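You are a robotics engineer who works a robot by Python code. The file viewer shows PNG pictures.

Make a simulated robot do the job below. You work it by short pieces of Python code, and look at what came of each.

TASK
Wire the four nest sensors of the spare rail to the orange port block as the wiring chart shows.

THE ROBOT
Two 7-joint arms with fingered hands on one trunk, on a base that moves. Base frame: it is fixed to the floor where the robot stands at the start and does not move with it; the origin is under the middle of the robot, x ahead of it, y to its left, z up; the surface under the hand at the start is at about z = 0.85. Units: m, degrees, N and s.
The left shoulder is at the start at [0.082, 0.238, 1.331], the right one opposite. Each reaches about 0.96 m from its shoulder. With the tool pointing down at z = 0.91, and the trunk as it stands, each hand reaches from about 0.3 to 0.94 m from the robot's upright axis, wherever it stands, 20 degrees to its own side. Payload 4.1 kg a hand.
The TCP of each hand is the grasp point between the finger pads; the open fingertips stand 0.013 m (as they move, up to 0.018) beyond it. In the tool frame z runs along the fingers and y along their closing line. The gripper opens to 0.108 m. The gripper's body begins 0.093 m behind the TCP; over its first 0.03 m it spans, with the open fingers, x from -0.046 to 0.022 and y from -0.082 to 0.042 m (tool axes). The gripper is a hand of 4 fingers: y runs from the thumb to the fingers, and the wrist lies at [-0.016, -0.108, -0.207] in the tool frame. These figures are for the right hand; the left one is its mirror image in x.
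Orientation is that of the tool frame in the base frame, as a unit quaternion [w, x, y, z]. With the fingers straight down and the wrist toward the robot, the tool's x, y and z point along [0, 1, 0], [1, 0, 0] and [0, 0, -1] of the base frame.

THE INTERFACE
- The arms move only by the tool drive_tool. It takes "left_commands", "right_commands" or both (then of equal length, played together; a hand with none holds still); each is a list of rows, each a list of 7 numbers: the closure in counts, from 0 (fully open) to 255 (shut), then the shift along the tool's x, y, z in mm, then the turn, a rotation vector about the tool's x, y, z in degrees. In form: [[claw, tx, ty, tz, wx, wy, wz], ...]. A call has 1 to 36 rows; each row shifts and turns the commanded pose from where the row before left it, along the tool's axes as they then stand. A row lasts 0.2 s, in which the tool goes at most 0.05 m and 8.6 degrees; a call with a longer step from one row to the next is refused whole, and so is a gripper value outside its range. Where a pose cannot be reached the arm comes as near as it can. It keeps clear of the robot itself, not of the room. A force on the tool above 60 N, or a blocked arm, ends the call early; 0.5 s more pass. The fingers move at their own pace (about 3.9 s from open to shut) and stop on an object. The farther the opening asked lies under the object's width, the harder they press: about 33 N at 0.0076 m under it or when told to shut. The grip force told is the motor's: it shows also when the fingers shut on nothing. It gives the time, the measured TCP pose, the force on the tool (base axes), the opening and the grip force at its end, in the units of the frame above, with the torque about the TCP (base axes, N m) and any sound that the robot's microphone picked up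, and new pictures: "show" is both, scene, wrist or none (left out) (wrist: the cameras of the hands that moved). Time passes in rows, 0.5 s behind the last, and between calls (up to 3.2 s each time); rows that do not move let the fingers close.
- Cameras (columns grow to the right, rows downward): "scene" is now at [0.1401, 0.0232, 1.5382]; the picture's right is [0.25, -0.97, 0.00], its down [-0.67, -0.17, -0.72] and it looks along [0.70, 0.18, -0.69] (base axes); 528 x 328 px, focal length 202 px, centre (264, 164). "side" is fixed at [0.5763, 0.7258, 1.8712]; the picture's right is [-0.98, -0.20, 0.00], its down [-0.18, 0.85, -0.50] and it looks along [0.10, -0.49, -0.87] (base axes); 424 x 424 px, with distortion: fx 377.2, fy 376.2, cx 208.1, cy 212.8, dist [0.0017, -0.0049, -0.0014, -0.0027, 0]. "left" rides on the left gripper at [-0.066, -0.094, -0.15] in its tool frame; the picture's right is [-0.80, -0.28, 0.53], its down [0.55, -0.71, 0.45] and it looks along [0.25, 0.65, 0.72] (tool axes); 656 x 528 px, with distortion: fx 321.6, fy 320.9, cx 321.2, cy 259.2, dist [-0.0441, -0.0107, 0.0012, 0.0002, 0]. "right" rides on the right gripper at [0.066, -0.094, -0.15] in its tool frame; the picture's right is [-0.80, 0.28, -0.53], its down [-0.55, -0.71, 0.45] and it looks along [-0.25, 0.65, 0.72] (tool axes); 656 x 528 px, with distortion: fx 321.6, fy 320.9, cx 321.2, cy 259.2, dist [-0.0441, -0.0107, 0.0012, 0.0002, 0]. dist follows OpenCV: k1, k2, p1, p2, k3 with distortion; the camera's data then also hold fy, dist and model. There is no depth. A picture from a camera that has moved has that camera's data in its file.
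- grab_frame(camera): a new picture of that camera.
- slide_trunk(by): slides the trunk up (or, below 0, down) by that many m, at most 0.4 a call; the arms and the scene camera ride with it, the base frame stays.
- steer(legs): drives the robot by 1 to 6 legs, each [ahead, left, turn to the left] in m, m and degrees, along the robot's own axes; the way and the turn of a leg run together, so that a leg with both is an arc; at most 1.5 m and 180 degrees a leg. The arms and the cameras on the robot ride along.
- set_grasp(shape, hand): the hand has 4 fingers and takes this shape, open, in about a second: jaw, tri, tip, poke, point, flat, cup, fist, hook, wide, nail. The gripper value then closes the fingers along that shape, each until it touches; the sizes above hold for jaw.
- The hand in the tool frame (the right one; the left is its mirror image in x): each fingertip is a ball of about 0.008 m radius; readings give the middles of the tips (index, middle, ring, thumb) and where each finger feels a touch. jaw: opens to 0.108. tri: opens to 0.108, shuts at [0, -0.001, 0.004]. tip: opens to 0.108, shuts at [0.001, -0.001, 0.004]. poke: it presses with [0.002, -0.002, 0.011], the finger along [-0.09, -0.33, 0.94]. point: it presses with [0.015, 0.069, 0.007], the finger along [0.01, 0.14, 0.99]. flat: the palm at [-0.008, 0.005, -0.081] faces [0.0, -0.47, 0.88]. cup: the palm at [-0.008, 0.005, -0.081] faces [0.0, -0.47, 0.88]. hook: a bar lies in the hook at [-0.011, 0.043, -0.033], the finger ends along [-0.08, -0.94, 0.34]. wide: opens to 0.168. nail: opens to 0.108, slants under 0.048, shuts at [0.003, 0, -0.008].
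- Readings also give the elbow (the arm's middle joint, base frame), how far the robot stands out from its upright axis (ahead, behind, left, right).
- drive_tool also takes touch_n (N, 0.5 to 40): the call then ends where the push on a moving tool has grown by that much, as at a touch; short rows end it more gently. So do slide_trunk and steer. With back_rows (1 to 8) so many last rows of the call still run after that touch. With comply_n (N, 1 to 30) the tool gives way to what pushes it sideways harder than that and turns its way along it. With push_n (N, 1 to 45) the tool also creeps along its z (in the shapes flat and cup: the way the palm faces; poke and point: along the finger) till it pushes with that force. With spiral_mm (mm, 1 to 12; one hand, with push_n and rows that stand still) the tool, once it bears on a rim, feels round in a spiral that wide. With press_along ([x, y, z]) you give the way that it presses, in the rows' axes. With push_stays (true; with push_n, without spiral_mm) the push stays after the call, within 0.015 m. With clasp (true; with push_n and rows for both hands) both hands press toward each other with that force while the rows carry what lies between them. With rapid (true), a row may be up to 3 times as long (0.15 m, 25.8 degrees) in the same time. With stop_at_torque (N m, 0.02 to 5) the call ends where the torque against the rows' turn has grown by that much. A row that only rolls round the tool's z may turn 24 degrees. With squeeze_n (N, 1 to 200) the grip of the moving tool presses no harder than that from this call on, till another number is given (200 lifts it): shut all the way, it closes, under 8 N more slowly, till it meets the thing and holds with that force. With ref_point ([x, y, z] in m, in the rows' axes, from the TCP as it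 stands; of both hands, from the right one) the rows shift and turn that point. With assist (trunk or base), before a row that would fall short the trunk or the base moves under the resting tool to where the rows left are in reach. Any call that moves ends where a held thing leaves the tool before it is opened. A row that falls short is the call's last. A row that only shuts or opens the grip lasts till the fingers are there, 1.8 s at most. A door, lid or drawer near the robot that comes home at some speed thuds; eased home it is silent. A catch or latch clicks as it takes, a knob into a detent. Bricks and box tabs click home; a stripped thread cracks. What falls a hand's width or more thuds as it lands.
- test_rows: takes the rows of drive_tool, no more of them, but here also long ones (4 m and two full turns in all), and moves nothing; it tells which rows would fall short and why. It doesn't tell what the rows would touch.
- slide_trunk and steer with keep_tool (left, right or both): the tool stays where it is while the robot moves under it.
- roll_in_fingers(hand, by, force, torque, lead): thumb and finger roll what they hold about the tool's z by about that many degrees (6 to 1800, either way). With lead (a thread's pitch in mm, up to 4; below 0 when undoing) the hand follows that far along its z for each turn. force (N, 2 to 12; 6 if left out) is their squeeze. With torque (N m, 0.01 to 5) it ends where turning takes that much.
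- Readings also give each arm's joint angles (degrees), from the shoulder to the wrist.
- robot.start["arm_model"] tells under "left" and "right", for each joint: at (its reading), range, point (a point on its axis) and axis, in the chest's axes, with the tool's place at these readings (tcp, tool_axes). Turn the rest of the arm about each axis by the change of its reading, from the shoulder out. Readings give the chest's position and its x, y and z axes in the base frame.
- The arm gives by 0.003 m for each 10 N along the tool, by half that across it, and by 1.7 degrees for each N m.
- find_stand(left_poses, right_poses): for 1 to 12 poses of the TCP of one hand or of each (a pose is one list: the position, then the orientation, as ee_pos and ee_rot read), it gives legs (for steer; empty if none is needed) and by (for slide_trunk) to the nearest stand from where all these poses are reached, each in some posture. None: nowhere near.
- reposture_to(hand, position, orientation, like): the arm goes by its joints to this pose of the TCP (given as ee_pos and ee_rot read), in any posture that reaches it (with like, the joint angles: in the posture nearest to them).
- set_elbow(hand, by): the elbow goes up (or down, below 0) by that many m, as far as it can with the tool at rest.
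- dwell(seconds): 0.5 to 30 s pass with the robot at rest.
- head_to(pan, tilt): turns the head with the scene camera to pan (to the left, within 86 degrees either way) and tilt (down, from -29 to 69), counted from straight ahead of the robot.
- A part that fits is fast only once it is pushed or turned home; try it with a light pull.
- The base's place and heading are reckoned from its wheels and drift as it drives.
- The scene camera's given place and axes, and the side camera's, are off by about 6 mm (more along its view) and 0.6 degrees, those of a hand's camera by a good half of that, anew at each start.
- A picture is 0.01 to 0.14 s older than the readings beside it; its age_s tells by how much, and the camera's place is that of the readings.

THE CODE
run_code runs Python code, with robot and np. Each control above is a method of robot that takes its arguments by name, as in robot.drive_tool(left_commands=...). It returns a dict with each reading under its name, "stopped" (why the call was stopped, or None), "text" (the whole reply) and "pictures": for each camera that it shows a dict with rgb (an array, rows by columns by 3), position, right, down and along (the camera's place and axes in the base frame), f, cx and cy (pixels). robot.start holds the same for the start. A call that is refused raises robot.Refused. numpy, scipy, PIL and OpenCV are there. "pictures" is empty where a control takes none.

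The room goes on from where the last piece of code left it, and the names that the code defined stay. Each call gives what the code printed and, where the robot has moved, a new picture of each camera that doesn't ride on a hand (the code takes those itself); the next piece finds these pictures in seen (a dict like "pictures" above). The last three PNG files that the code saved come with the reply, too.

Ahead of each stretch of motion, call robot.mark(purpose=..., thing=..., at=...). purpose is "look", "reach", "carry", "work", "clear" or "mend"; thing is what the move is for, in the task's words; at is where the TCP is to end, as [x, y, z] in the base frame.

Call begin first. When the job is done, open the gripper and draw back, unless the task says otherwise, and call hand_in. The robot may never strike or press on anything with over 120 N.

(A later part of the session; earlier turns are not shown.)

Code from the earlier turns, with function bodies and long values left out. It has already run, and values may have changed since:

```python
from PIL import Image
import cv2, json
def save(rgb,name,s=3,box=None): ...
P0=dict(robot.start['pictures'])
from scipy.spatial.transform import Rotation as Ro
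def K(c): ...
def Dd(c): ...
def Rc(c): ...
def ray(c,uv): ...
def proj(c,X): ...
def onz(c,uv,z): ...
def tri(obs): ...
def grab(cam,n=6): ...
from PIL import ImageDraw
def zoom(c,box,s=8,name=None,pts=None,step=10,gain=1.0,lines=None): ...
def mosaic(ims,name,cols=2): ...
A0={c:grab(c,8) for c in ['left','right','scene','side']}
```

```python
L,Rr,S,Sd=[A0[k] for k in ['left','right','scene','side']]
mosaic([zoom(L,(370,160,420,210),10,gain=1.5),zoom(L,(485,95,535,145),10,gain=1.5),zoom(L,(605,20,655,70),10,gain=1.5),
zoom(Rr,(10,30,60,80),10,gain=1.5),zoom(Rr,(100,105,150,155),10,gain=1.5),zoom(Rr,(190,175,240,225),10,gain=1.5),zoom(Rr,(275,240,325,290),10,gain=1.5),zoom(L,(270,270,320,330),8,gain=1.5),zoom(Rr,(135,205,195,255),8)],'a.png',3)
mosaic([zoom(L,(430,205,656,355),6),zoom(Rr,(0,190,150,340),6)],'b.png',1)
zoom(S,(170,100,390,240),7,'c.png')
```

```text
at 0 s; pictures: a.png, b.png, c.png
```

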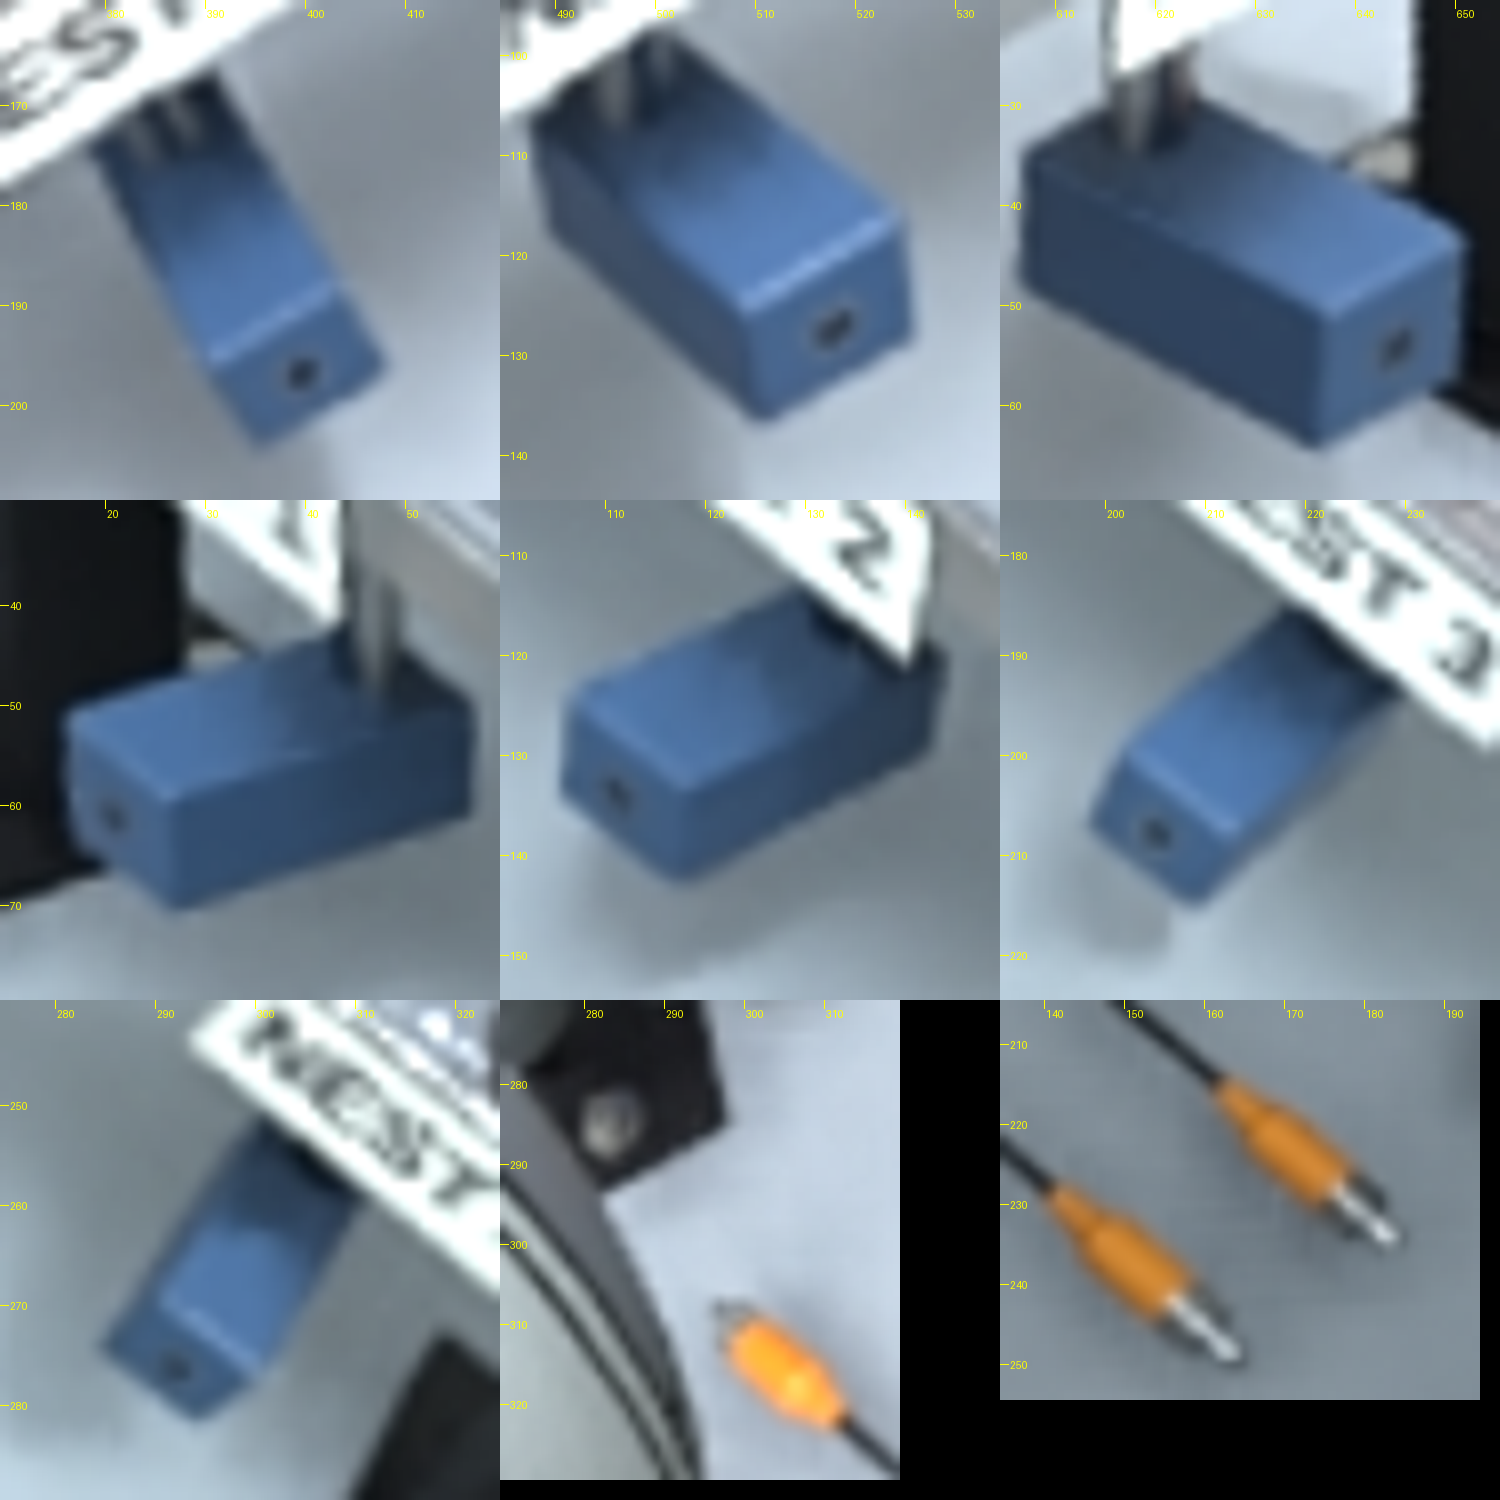

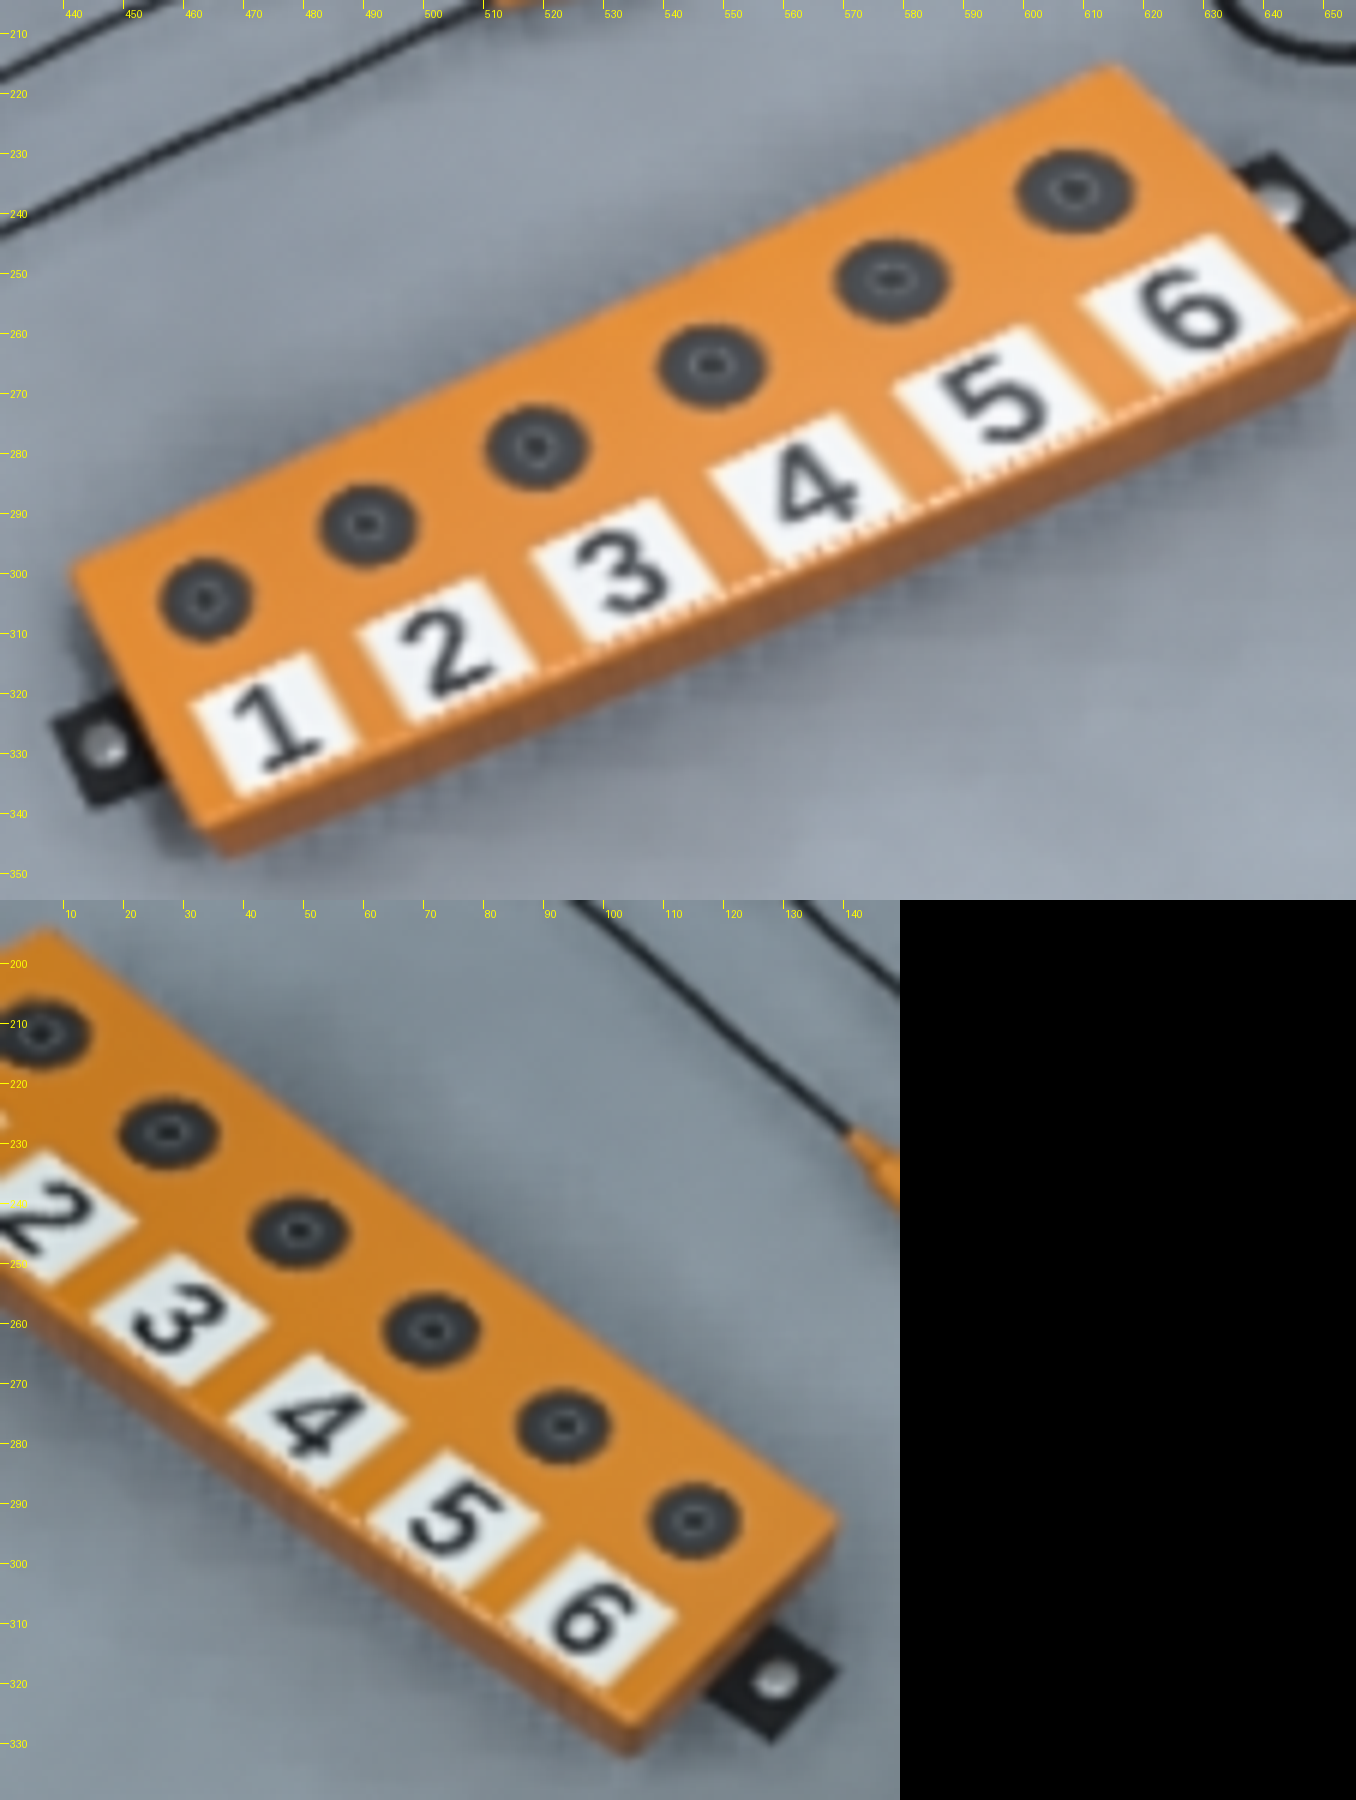

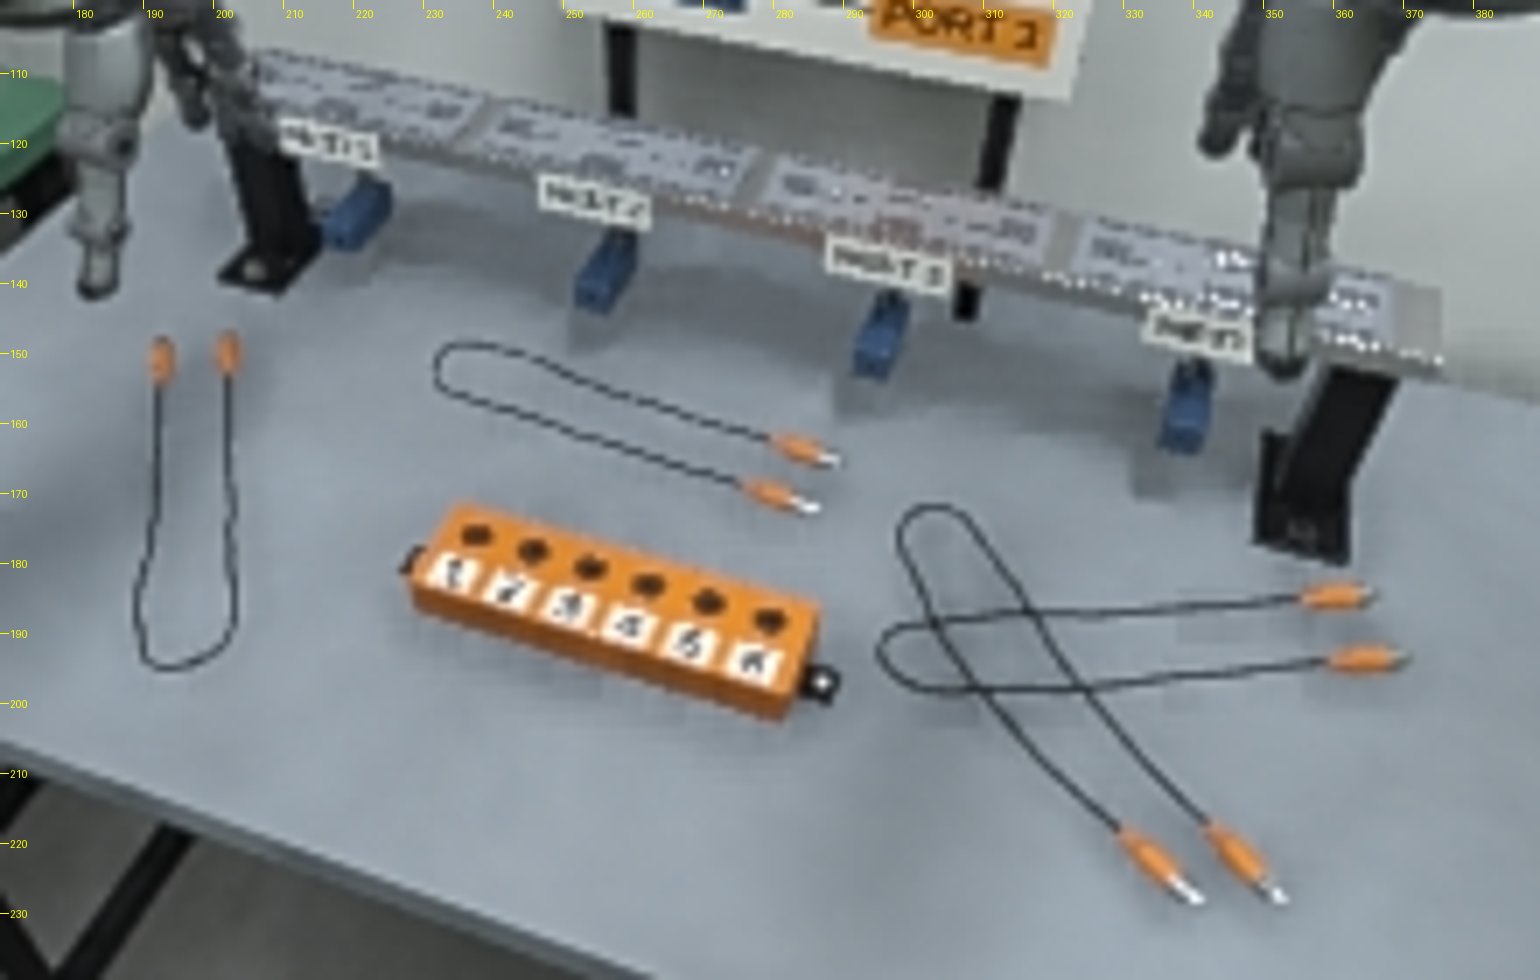

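```python
from scipy import ndimage as ndi
from scipy.optimize import least_squares
def orange(c):
    a=np.asarray(c['rgb'],float); return (a[...,0]-a[...,2])
def port_c(c,uv,r):
    a=np.asarray(c['rgb'],float)[...,0]
    uv=np.array(uv,float)
    Y,X=np.mgrid[:a.shape[0],:a.shape[1]]
    for it in range(3):
        d=np.hypot(X-uv[0],Y-uv[1]); m=d<r
        hi=np.median(a[(d>r*0.85)&m]); lo=np.median(a[d<r*0.4])
        w=np.clip((hi-a)/(hi-lo),0,1); w=np.clip((w-0.25)/0.5,0,1)*m
        uv=np.array([(w*X).sum(),(w*Y).sum()])/w.sum()
    return uv
def oblob(c,uv,th=25):
    o=orange(c); lab,n=ndi.label(o>th); l=lab[int(round(uv[1])),int(round(uv[0]))]
    if l==0: return None
    m=ndi.binary_dilation(lab==l,iterations=2); w=np.clip((o+5)/80,0,1)*m
    Y,X=np.mgrid[:o.shape[0],:o.shape[1]]
    return np.array([(w*X).sum(),(w*Y).sum()])/w.sum()
OBS=[] # (name, camname, cam, uv)
for i,uv in enumerate([(463.7,304.3),(490.7,292),(519,279),(548,265.3),(578,251),(608.6,236.3)]): OBS.append(('P%d'%(i+1),'left',L,port_c(L,uv,12)))
for i,uv in enumerate([(6,211.7),(27.5,228.3),(49.3,244.7),(71.3,261),(93.3,277),(115,293)]): OBS.append(('P%d'%(i+1),'right',Rr,port_c(Rr,uv,11) if i else np.array(uv)))
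for i,uv in enumerate([(237.6,176),(245.6,178.2),(254,180.6),(262.2,183),(270.7,185.6),(279.5,188.2)]): OBS.append(('P%d'%(i+1),'scene',S,np.array(uv)))
OBS.append(('P1','side',Sd,np.array([205,244.6])))
for n,uv in [('N2',(399.6,196.8)),('N3',(517.7,127.3)),('N4',(644.2,54.2))]: OBS.append((n,'left',L,np.array(uv)))
for n,uv in [('N1',(20.9,61.2)),('N2',(111.3,133.9)),('N3',(205.1,207.9)),('N4',(292,276.4))]: OBS.append((n,'right',Rr,np.array(uv)))
# plugs: A = left cable, B= middle, C= pointing to -y+x, D= pointing to -x-y
pl={'A1':dict(scene=(192,151),side=(135,340)),'A2':dict(scene=(202,150),side=(133,321),left=(304,316)),
'B1':dict(scene=(283,163),side=(170,189),left=(511,177),right=(170,223)),'B2':dict(scene=(279,170),side=(183,195),left=(526,197),right=(150,236)),
'C1':dict(scene=(360,185),side=(205,114),right=(312,335)),'C2':dict(scene=(364,194),side=(219,114),right=(311,359)),
'D1':dict(scene=(346,221),side=(258,135),right=(243,422)),'D2':dict(scene=(333,222),side=(260,145),right=(215,420))}
for n,d in pl.items():
    for k,uv in d.items(): OBS.append((n,k,A0[k],oblob(A0[k],uv)))
for n in sorted(set(o[0] for o in OBS)):
    ob=[(o[2],o[3]) for o in OBS if o[0]==n]
    if len(ob)>1: print(n,*tri(ob),[o[1] for o in OBS if o[0]==n])
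```

```text
A1 [0.7974 0.5674 0.8789] [array([-0.9,  0.6]), array([-1.2, -1.6])] ['scene', 'side']
A2 [0.8184 0.5237 0.8743] [array([-0.3,  1.1]), array([-0.6, -1.6]), array([-2.3, -0.3])] ['scene', 'side', 'left']
B1 [0.8264 0.1074 0.8743] [array([-0.7,  0.9]), array([0.4, 0.1]), array([ 0.4, -1.3]), array([ 1.9, -1.7])] ['scene', 'side', 'left', 'right']
B2 [0.7798 0.1171 0.8748] [array([-0.7,  0.8]), array([0.3, 0.1]), array([ 0.8, -1.3]), array([ 1.9, -1.6])] ['scene', 'side', 'left', 'right']
C1 [ 0.7825 -0.2328  0.8739] [array([-0.7,  0.4]), array([0.6, 0.5]), array([ 2.6, -1.2])] ['scene', 'side', 'right']
C2 [ 0.7356 -0.2454  0.8749] [array([-0.7,  0.3]), array([0.6, 0.5]), array([ 2.6, -1.2])] ['scene', 'side', 'right']
D1 [ 0.5853 -0.1696  0.877 ] [array([-0.6,  0.1]), array([0.5, 0.2]), array([ 2. , -0.9])] ['scene', 'side', 'right']
D2 [ 0.5713 -0.1262  0.8783] [array([-0.5,  0.1]), array([0.5, 0.1]), array([ 1.8, -1. ])] ['scene', 'side', 'right']
N2 [0.8694 0.2653 0.9332] [array([0.5, 0.5]), array([ 0.3, -0.6])] ['left', 'right']
N3 [0.8522 0.0701 0.9296] [array([0.7, 0.7]), array([ 0.4, -0.7])] ['left', 'right']
N4 [ 0.8327 -0.1277  0.9277] [array([0.9, 1.1]), array([ 0.5, -0.9])] ['left', 'right']
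P1 [0.6773 0.2807 0.8983] [array([-0. , -0.1]), array([ 1.7, -2.3]), array([-0.5,  0.8]), array([ 0.2, -0.6])] ['left', 'right', 'scene', 'side']
P2 [0.6715 0.2421 0.9019] [array([ 1.9, -0.8]), array([ 0.8, -2.6]), array([-0.4,  0.7])] ['left', 'right', 'scene']
P3 [0.6684 0.2052 0.9004] [array([ 2.2, -1. ]), array([ 1.3, -2.5]), array([-0.6,  0.7])] ['left', 'right', 'scene']
P4 [0.665  0.1686 0.8994] [array([ 2.2, -1. ]), array([ 1.2, -2.5]), array([-0.6,  0.8])] ['left', 'right', 'scene']
P5 [0.6616 0.1316 0.8979] [array([ 2.2, -0.9]), array([ 1.4, -2.3]), array([-0.6,  0.7])] ['left', 'right', 'scene']
P6 [0.6581 0.0943 0.8968] [array([ 2.3, -1. ]), array([ 1.6, -2.2]), array([-0.7,  0.7])] ['left', 'right', 'scene']
at 0 s; pictures: none, as the robot has not moved
```

```python
CAMS=['left','right','scene','side']
CAL={k:np.zeros(6) for k in CAMS}
def cal(c,k,v=None):
    v=CAL[k] if v is None else v
    R=Rc(c); R2=Ro.from_rotvec(v[3:]).as_matrix().T@R
    d=dict(c); d['position']=np.array(c['position'])+R.T@v[:3]; d['right'],d['down'],d['along']=R2; return d
def BA(OBS,extra=None,verbose=True):
    free=sorted(set(o[0] for o in OBS if o[0][0] not in 'PN'))
    x0=[0]*24+[0.677,0.28,0.9,-0.09,0.037]+[0.888,0.46,0.93,-0.09,0.197]+[0.874]
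    for n in free:
        ob=[(o[2],o[3]) for o in OBS if o[0]==n]; x0+=list(tri(ob)[0])
    def unpack(x):
        pts={}
        for i in range(6): pts['P%d'%(i+1)]=x[24:27]+i*x[28]*np.array([np.sin(x[27]),-np.cos(x[27]),0])
        for i in range(4): pts['N%d'%(i+1)]=x[29:32]+i*x[33]*np.array([np.sin(x[32]),-np.cos(x[32]),0])
        for i,n in enumerate(free): pts[n]=x[35+3*i:38+3*i]
        return pts
    def res(x):
        pts=unpack(x); r=[]
        for o in OBS:
            n,k,c,uv=o[:4]; sg=o[4] if len(o)>4 else (0.25 if n[0] in 'PN' else 0.4)
            i=CAMS.index(k); r+=list((proj(cal(c,k,x[6*i:6*i+6]),pts[n])[0]-uv)/sg)
        for i,k in enumerate(CAMS):
            s=0.55 if i<2 else 1
            r+=list(x[6*i:6*i+3]/(np.array([.004,.004,.006])*s))+list(x[6*i+3:6*i+6]/(np.radians(.4)*s))
        for n in free:
            if len(n)==2 and n[0] in 'ABCD': r.append((pts[n][2]-x[34])/0.0005)
        if extra: r+=extra(x,pts)
        return np.array(r)
    s=least_squares(res,np.array(x0,float),x_scale=0.001,loss='soft_l1',f_scale=2)
    x=s.x; pts=unpack(x); sd=np.sqrt(np.diag(np.linalg.inv(s.jac.T@s.jac)))
    for i,k in enumerate(CAMS): CAL[k]=x[6*i:6*i+6].copy()
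    if verbose:
        for i,k in enumerate(CAMS): print(k,CAL[k][:3]*1000,np.degrees(CAL[k][3:]),'sd',np.round(sd[6*i:6*i+3]*1000,1))
        print('ports',x[24:29],sd[24:29],'nests',x[29:34],sd[29:34],'plug z',x[34],sd[34],'cost',s.cost,len(s.fun))
        for j,o in enumerate(OBS):
            if np.abs(s.fun[2*j:2*j+2]).max()>2.5: print('  big',j,o[0],o[1],s.fun[2*j:2*j+2])
    return pts,x
PT,XB=BA(OBS)
for n in PT: print(n,PT[n])
Lc,Rcm,Sc,Sdc=[cal(A0[k],k) for k in CAMS]
def topview(c,z,x0=0.40,x1=1.02,y0=-0.40,y1=0.75,res=0.0008):
    xs=np.arange(x1,x0,-res); ys=np.arange(y1,y0,-res); Xg,Yg=np.meshgrid(xs,ys,indexing='ij')
    P=np.stack([Xg.ravel(),Yg.ravel(),np.full(Xg.size,z)],1)
    uv=fproj(c,P).reshape(*Xg.shape,2).astype(np.float32)
    im=Image.fromarray(np.clip(cv2.remap(np.asarray(c['rgb'],np.float32),uv[...,0],uv[...,1],cv2.INTER_CUBIC),0,255).astype(np.uint8)); d=ImageDraw.Draw(im)
    st=0.05 if (y1-y0)>0.3 else 0.01
    for y in np.arange(np.ceil(y0/st)*st,y1,st): d.line([(y1-y)/res,0,(y1-y)/res,8],fill=(255,255,0)); d.text(((y1-y)/res,8),'%.2f'%y,fill=(255,255,0))
    for x in np.arange(np.ceil(x0/st)*st,x1,st): d.line([0,(x1-x)/res,8,(x1-x)/res],fill=(255,255,0)); d.text((10,(x1-x)/res-5),'%.2f'%x,fill=(255,255,0))
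    return im
def fproj(c,P):
    Xc=(np.atleast_2d(P)-c['position'])@Rc(c).T; z=np.maximum(Xc[:,2],1e-3); x=Xc[:,0]/z;y=Xc[:,1]/z
    k1,k2,p1,p2,k3=Dd(c); r2=np.minimum(x*x+y*y,2.5); g=1+k1*r2+k2*r2*r2
    xd=x*g+2*p1*x*y+p2*(r2+2*x*x); yd=y*g+p1*(r2+2*y*y)+2*p2*x*y
    return np.stack([c['f']*xd+c['cx'],c.get('fy',c['f'])*yd+c['cy']],1)
topview(Sdc,XB[34]-0.003).save('a.png'); topview(Rcm,XB[34]-0.003).save('b.png')
topview(Lc,XB[34],0.75,0.86,0.05,0.17,0.00012).save('c.png')
print('label3 corners',tri([(Lc,(481.5,107.5)),(Rcm,(200.5,169))]),tri([(Lc,(535.5,77)),(Rcm,(239.5,199.5))]),tri([(Lc,(478,91)),(Rcm,(205,158))]))
print('sensor3 corners',tri([(Lc,(509,124.7)),(Rcm,(201.8,199))])[0],tri([(Lc,(524.5,116)),(Rcm,(212.3,207.6))])[0],tri([(Lc,(510.6,137)),(Rcm,(198,206.8))])[0],tri([(Lc,(526,128.6)),(Rcm,(209,215.6))])[0])
print('chart corner',tri([(Lc,(301,123)),(Rcm,(150,16))]))
```

```text
left [-1.071   0.0985 -3.0109] [-0.181  -0.0485  0.0934] sd [1.8 1.8 2.5]
right [ 0.5242 -0.0415  1.3141] [ 0.0242  0.3057 -0.0363] sd [1.9 1.8 2.3]
scene [0.3094 3.001  1.8396] [-0.3957 -0.1395 -0.296 ] sd [2.8 3.4 3.1]
side [-1.3895  0.9931  2.9955] [-0.1555 -0.0384  0.2499] sd [3.5 3.4 5. ]
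ports [ 0.6802  0.2818  0.8864 -0.1041  0.038 ] [0.0028 0.0018 0.0042 0.0029 0.0003] nests [ 0.8991  0.4655  0.924  -0.1044  0.2002] [0.004  0.0028 0.0043 0.0027 0.0014] plug z 0.8640298013392173 0.0045886780335097 cost 7.872698665084344 134
P1 [0.6802 0.2818 0.8864]
P2 [0.6763 0.244  0.8864]
P3 [0.6723 0.2062 0.8864]
P4 [0.6684 0.1684 0.8864]
P5 [0.6644 0.1306 0.8864]
P6 [0.6605 0.0927 0.8864]
N1 [0.8991 0.4655 0.924 ]
N2 [0.8783 0.2664 0.924 ]
N3 [0.8574 0.0672 0.924 ]
N4 [ 0.8365 -0.1319  0.924 ]
A1 [0.7992 0.5708 0.864 ]
A2 [0.8207 0.5276 0.864 ]
B1 [0.8304 0.1064 0.8641]
B2 [0.7836 0.1161 0.8641]
C1 [ 0.7858 -0.2366  0.864 ]
C2 [ 0.739  -0.2498  0.864 ]
D1 [ 0.588  -0.1744  0.864 ]
D2 [ 0.5739 -0.1308  0.864 ]
label3 corners (array([0.8748, 0.105 , 0.9831]), [array([0.2, 0.2]), array([ 0.1, -0.2])]) (array([0.8694, 0.0248, 0.9788]), [array([-0.7, -0.8]), array([-0.4,  0.8])]) (array([0.8737, 0.1047, 1.0121]), [array([0.4, 0.4]), array([ 0.2, -0.4])])
sensor3 corners [0.8589 0.0792 0.9383] [0.8555 0.0562 0.9386] [0.8592 0.0796 0.913 ] [0.8571 0.0552 0.9117]
chart corner (array([1.0356, 0.3302, 1.0557]), [array([-0.5, -0.5]), array([-0.2,  0.7])])
at 0 s; pictures: a.png, b.png, c.png
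```

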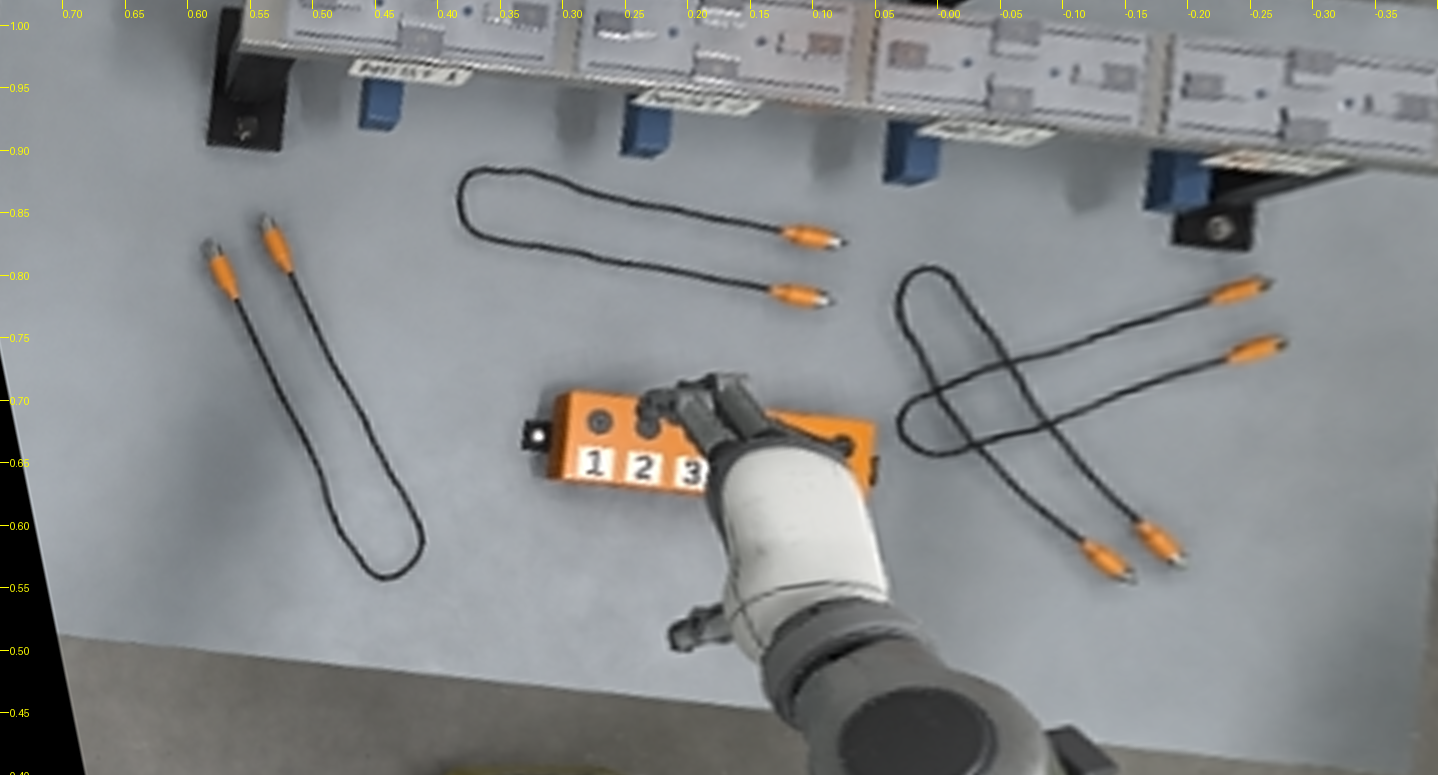

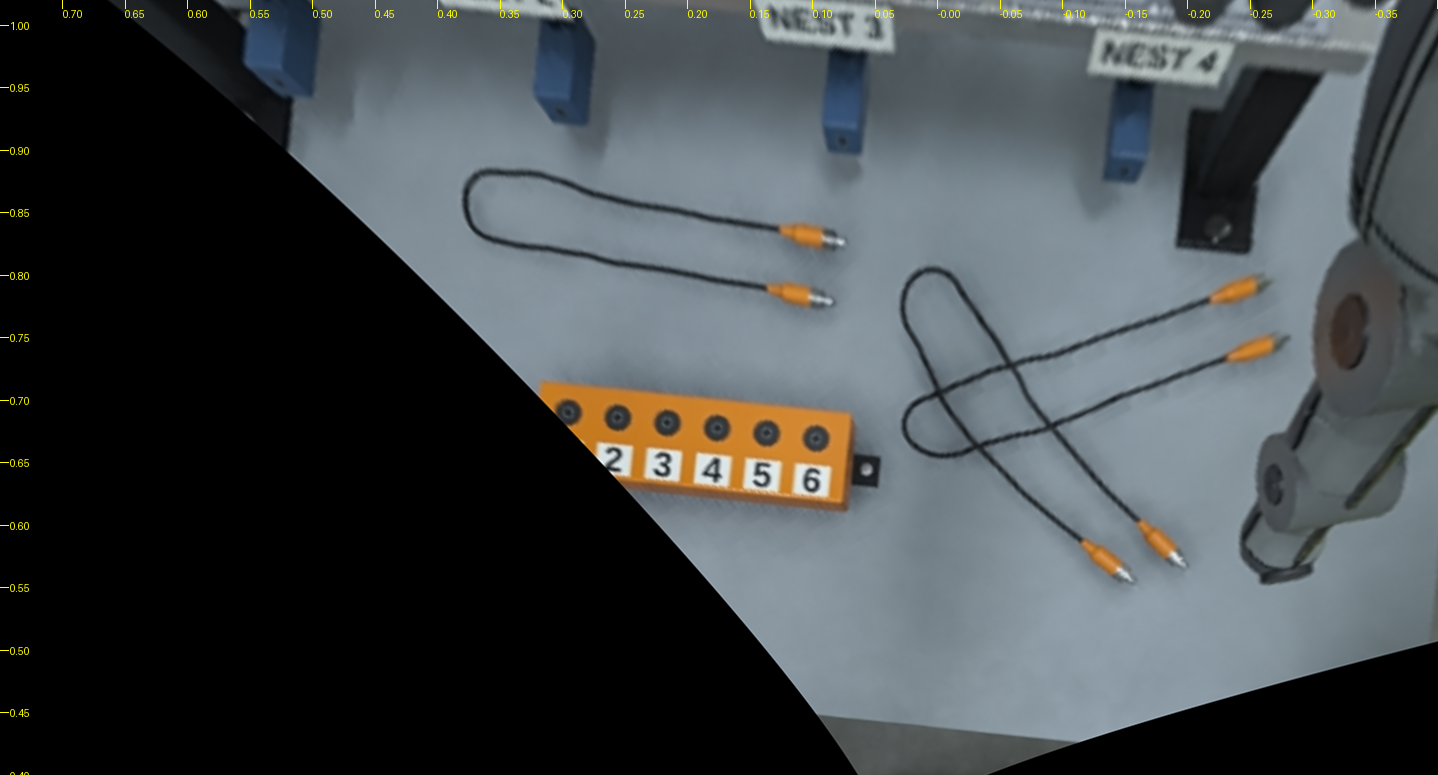

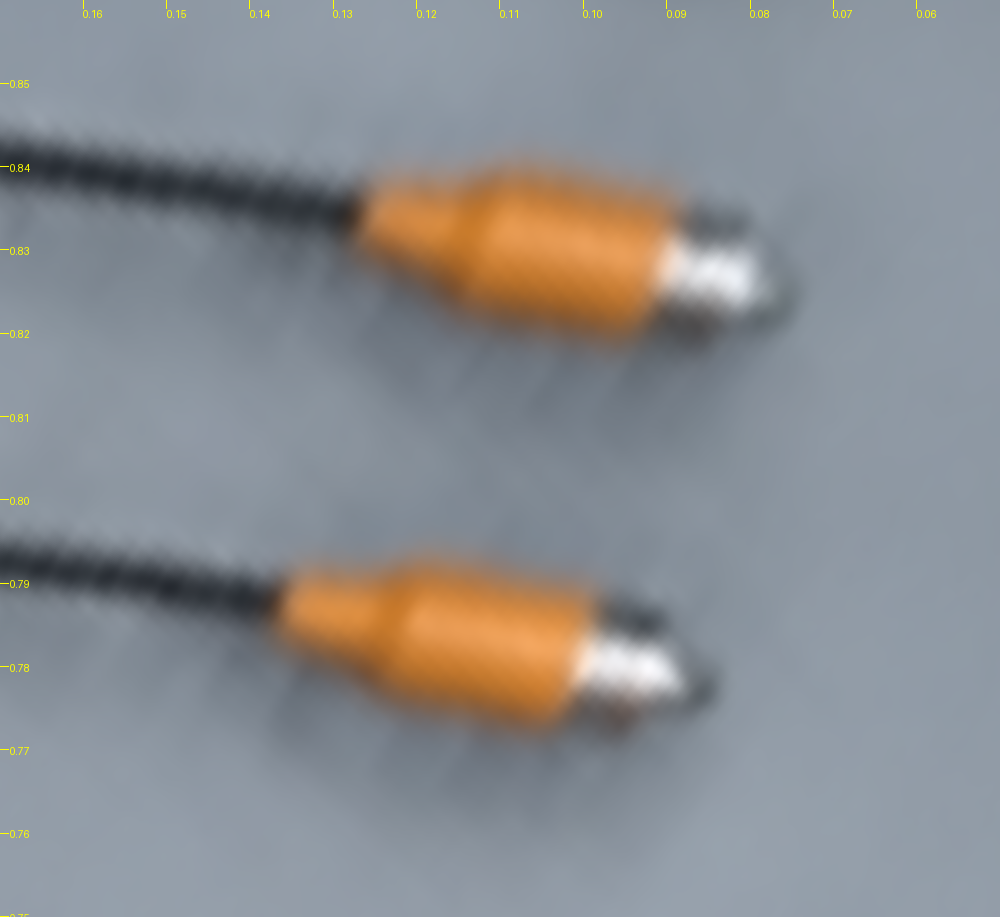

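```python
mosaic([zoom(L,(280,370,390,480),7,gain=1.4),zoom(L,(230,180,340,290),7,gain=1.6),zoom(Rr,(260,380,370,490),7,gain=1.5),zoom(Rr,(315,185,425,295),7,gain=1.6)],'a.png',2)
mosaic([zoom(Sd,(190,170,300,260),7,gain=1.3),zoom(Sd,(240,0,350,90),7,gain=1.3),zoom(S,(140,60,250,150),7,gain=1.3),zoom(S,(315,55,425,160),7,gain=1.3)],'b.png',2)
AM=robot.start['arm_model']
def q2R(q): return Ro.from_quat([q[1],q[2],q[3],q[0]]).as_matrix()
def R2q(R): q=Ro.from_matrix(R).as_quat(); return [float(q[3]),float(q[0]),float(q[1]),float(q[2])]
def rod(a,t):
    Kx=np.array([[0,-a[2],a[1]],[a[2],0,-a[0]],[-a[1],a[0],0]]); return np.eye(3)+np.sin(t)*Kx+(1-np.cos(t))*Kx@Kx
def fk(h,q,chest=(np.array([0.0049,0.0021,1.3276]),np.eye(3))):
    m=AM[h]; R=chest[1].copy(); t=chest[0].copy(); pts=[];ax=[]
    for i in range(7):
        p=np.array(m['point'][i]);a=np.array(m['axis'][i]);a=a/np.linalg.norm(a)
        pts.append(R@p+t); ax.append(R@a)
        Ri=rod(a,np.radians(q[i]-m['at'][i])); t=t+R@(p-Ri@p); R=R@Ri
    return R@np.array(m['tcp'])+t,R@np.array(m['tool_axes']).T,np.array(pts),np.array(ax)
print(fk('left',robot.start['left_joint angles'])[:3])
print(fk('left',[0,0,0,2,0,0,0]))
print(fk('left',[0,0,0,90,0,0,0]))
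```

```text
(array([0.5895, 0.3598, 1.1814]), array([[-0.    ,  1.    ,  0.0066],
       [ 1.    ,  0.    ,  0.001 ],
       [ 0.001 ,  0.0066, -1.    ]]), array([[0.0695, 0.1664, 1.3283],
       [0.0815, 0.2389, 1.3319],
       [0.1216, 0.3419, 1.3006],
       [0.2443, 0.5733, 1.2357],
       [0.325 , 0.5084, 1.2734],
       [0.4799, 0.3758, 1.3876],
       [0.5133, 0.3759, 1.344 ]]))
(array([0.0549, 0.2899, 0.3829]), array([[-0.    ,  0.8215, -0.5702],
       [ 1.    ,  0.0006,  0.0009],
       [ 0.0011, -0.5702, -0.8215]]), array([[0.0695, 0.1664, 1.3283],
       [0.0696, 0.24  , 1.3284],
       [0.07  , 0.2401, 1.2135],
       [0.1027, 0.2403, 0.9457],
       [0.0752, 0.2405, 0.8389],
       [0.084 , 0.3058, 0.6147],
       [0.0861, 0.3059, 0.5598]]), array([[ 0.0012, -0.955 , -0.2965],
       [ 1.    ,  0.    ,  0.0041],
       [-0.0041, -0.001 ,  1.    ],
       [ 0.0001, -1.    , -0.001 ],
       [-0.039 , -0.001 ,  0.9992],
       [ 0.0001, -1.    , -0.001 ],
       [-0.0391, -0.001 ,  0.9992]]))
(array([0.6635, 0.2894, 0.8783]), array([[-0.0001,  0.5985,  0.8011],
       [ 1.    , -0.0008,  0.0007],
       [ 0.0011,  0.8011, -0.5985]]), array([[0.0695, 0.1664, 1.3283],
       [0.0696, 0.24  , 1.3284],
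       [0.07  , 0.2401, 1.2135],
       [0.1027, 0.2403, 0.9457],
       [0.2084, 0.2404, 0.9145],
       [0.4329, 0.3055, 0.9155],
       [0.4878, 0.3056, 0.9158]]), array([[ 0.0012, -0.955 , -0.2965],
       [ 1.    ,  0.    ,  0.0041],
       [-0.0041, -0.001 ,  1.    ],
       [ 0.0001, -1.    , -0.001 ],
       [-1.    , -0.    , -0.0041],
       [ 0.    , -1.    , -0.001 ],
       [-1.    , -0.0001, -0.0042]]))
at 0 s; pictures: a.png, b.png
```

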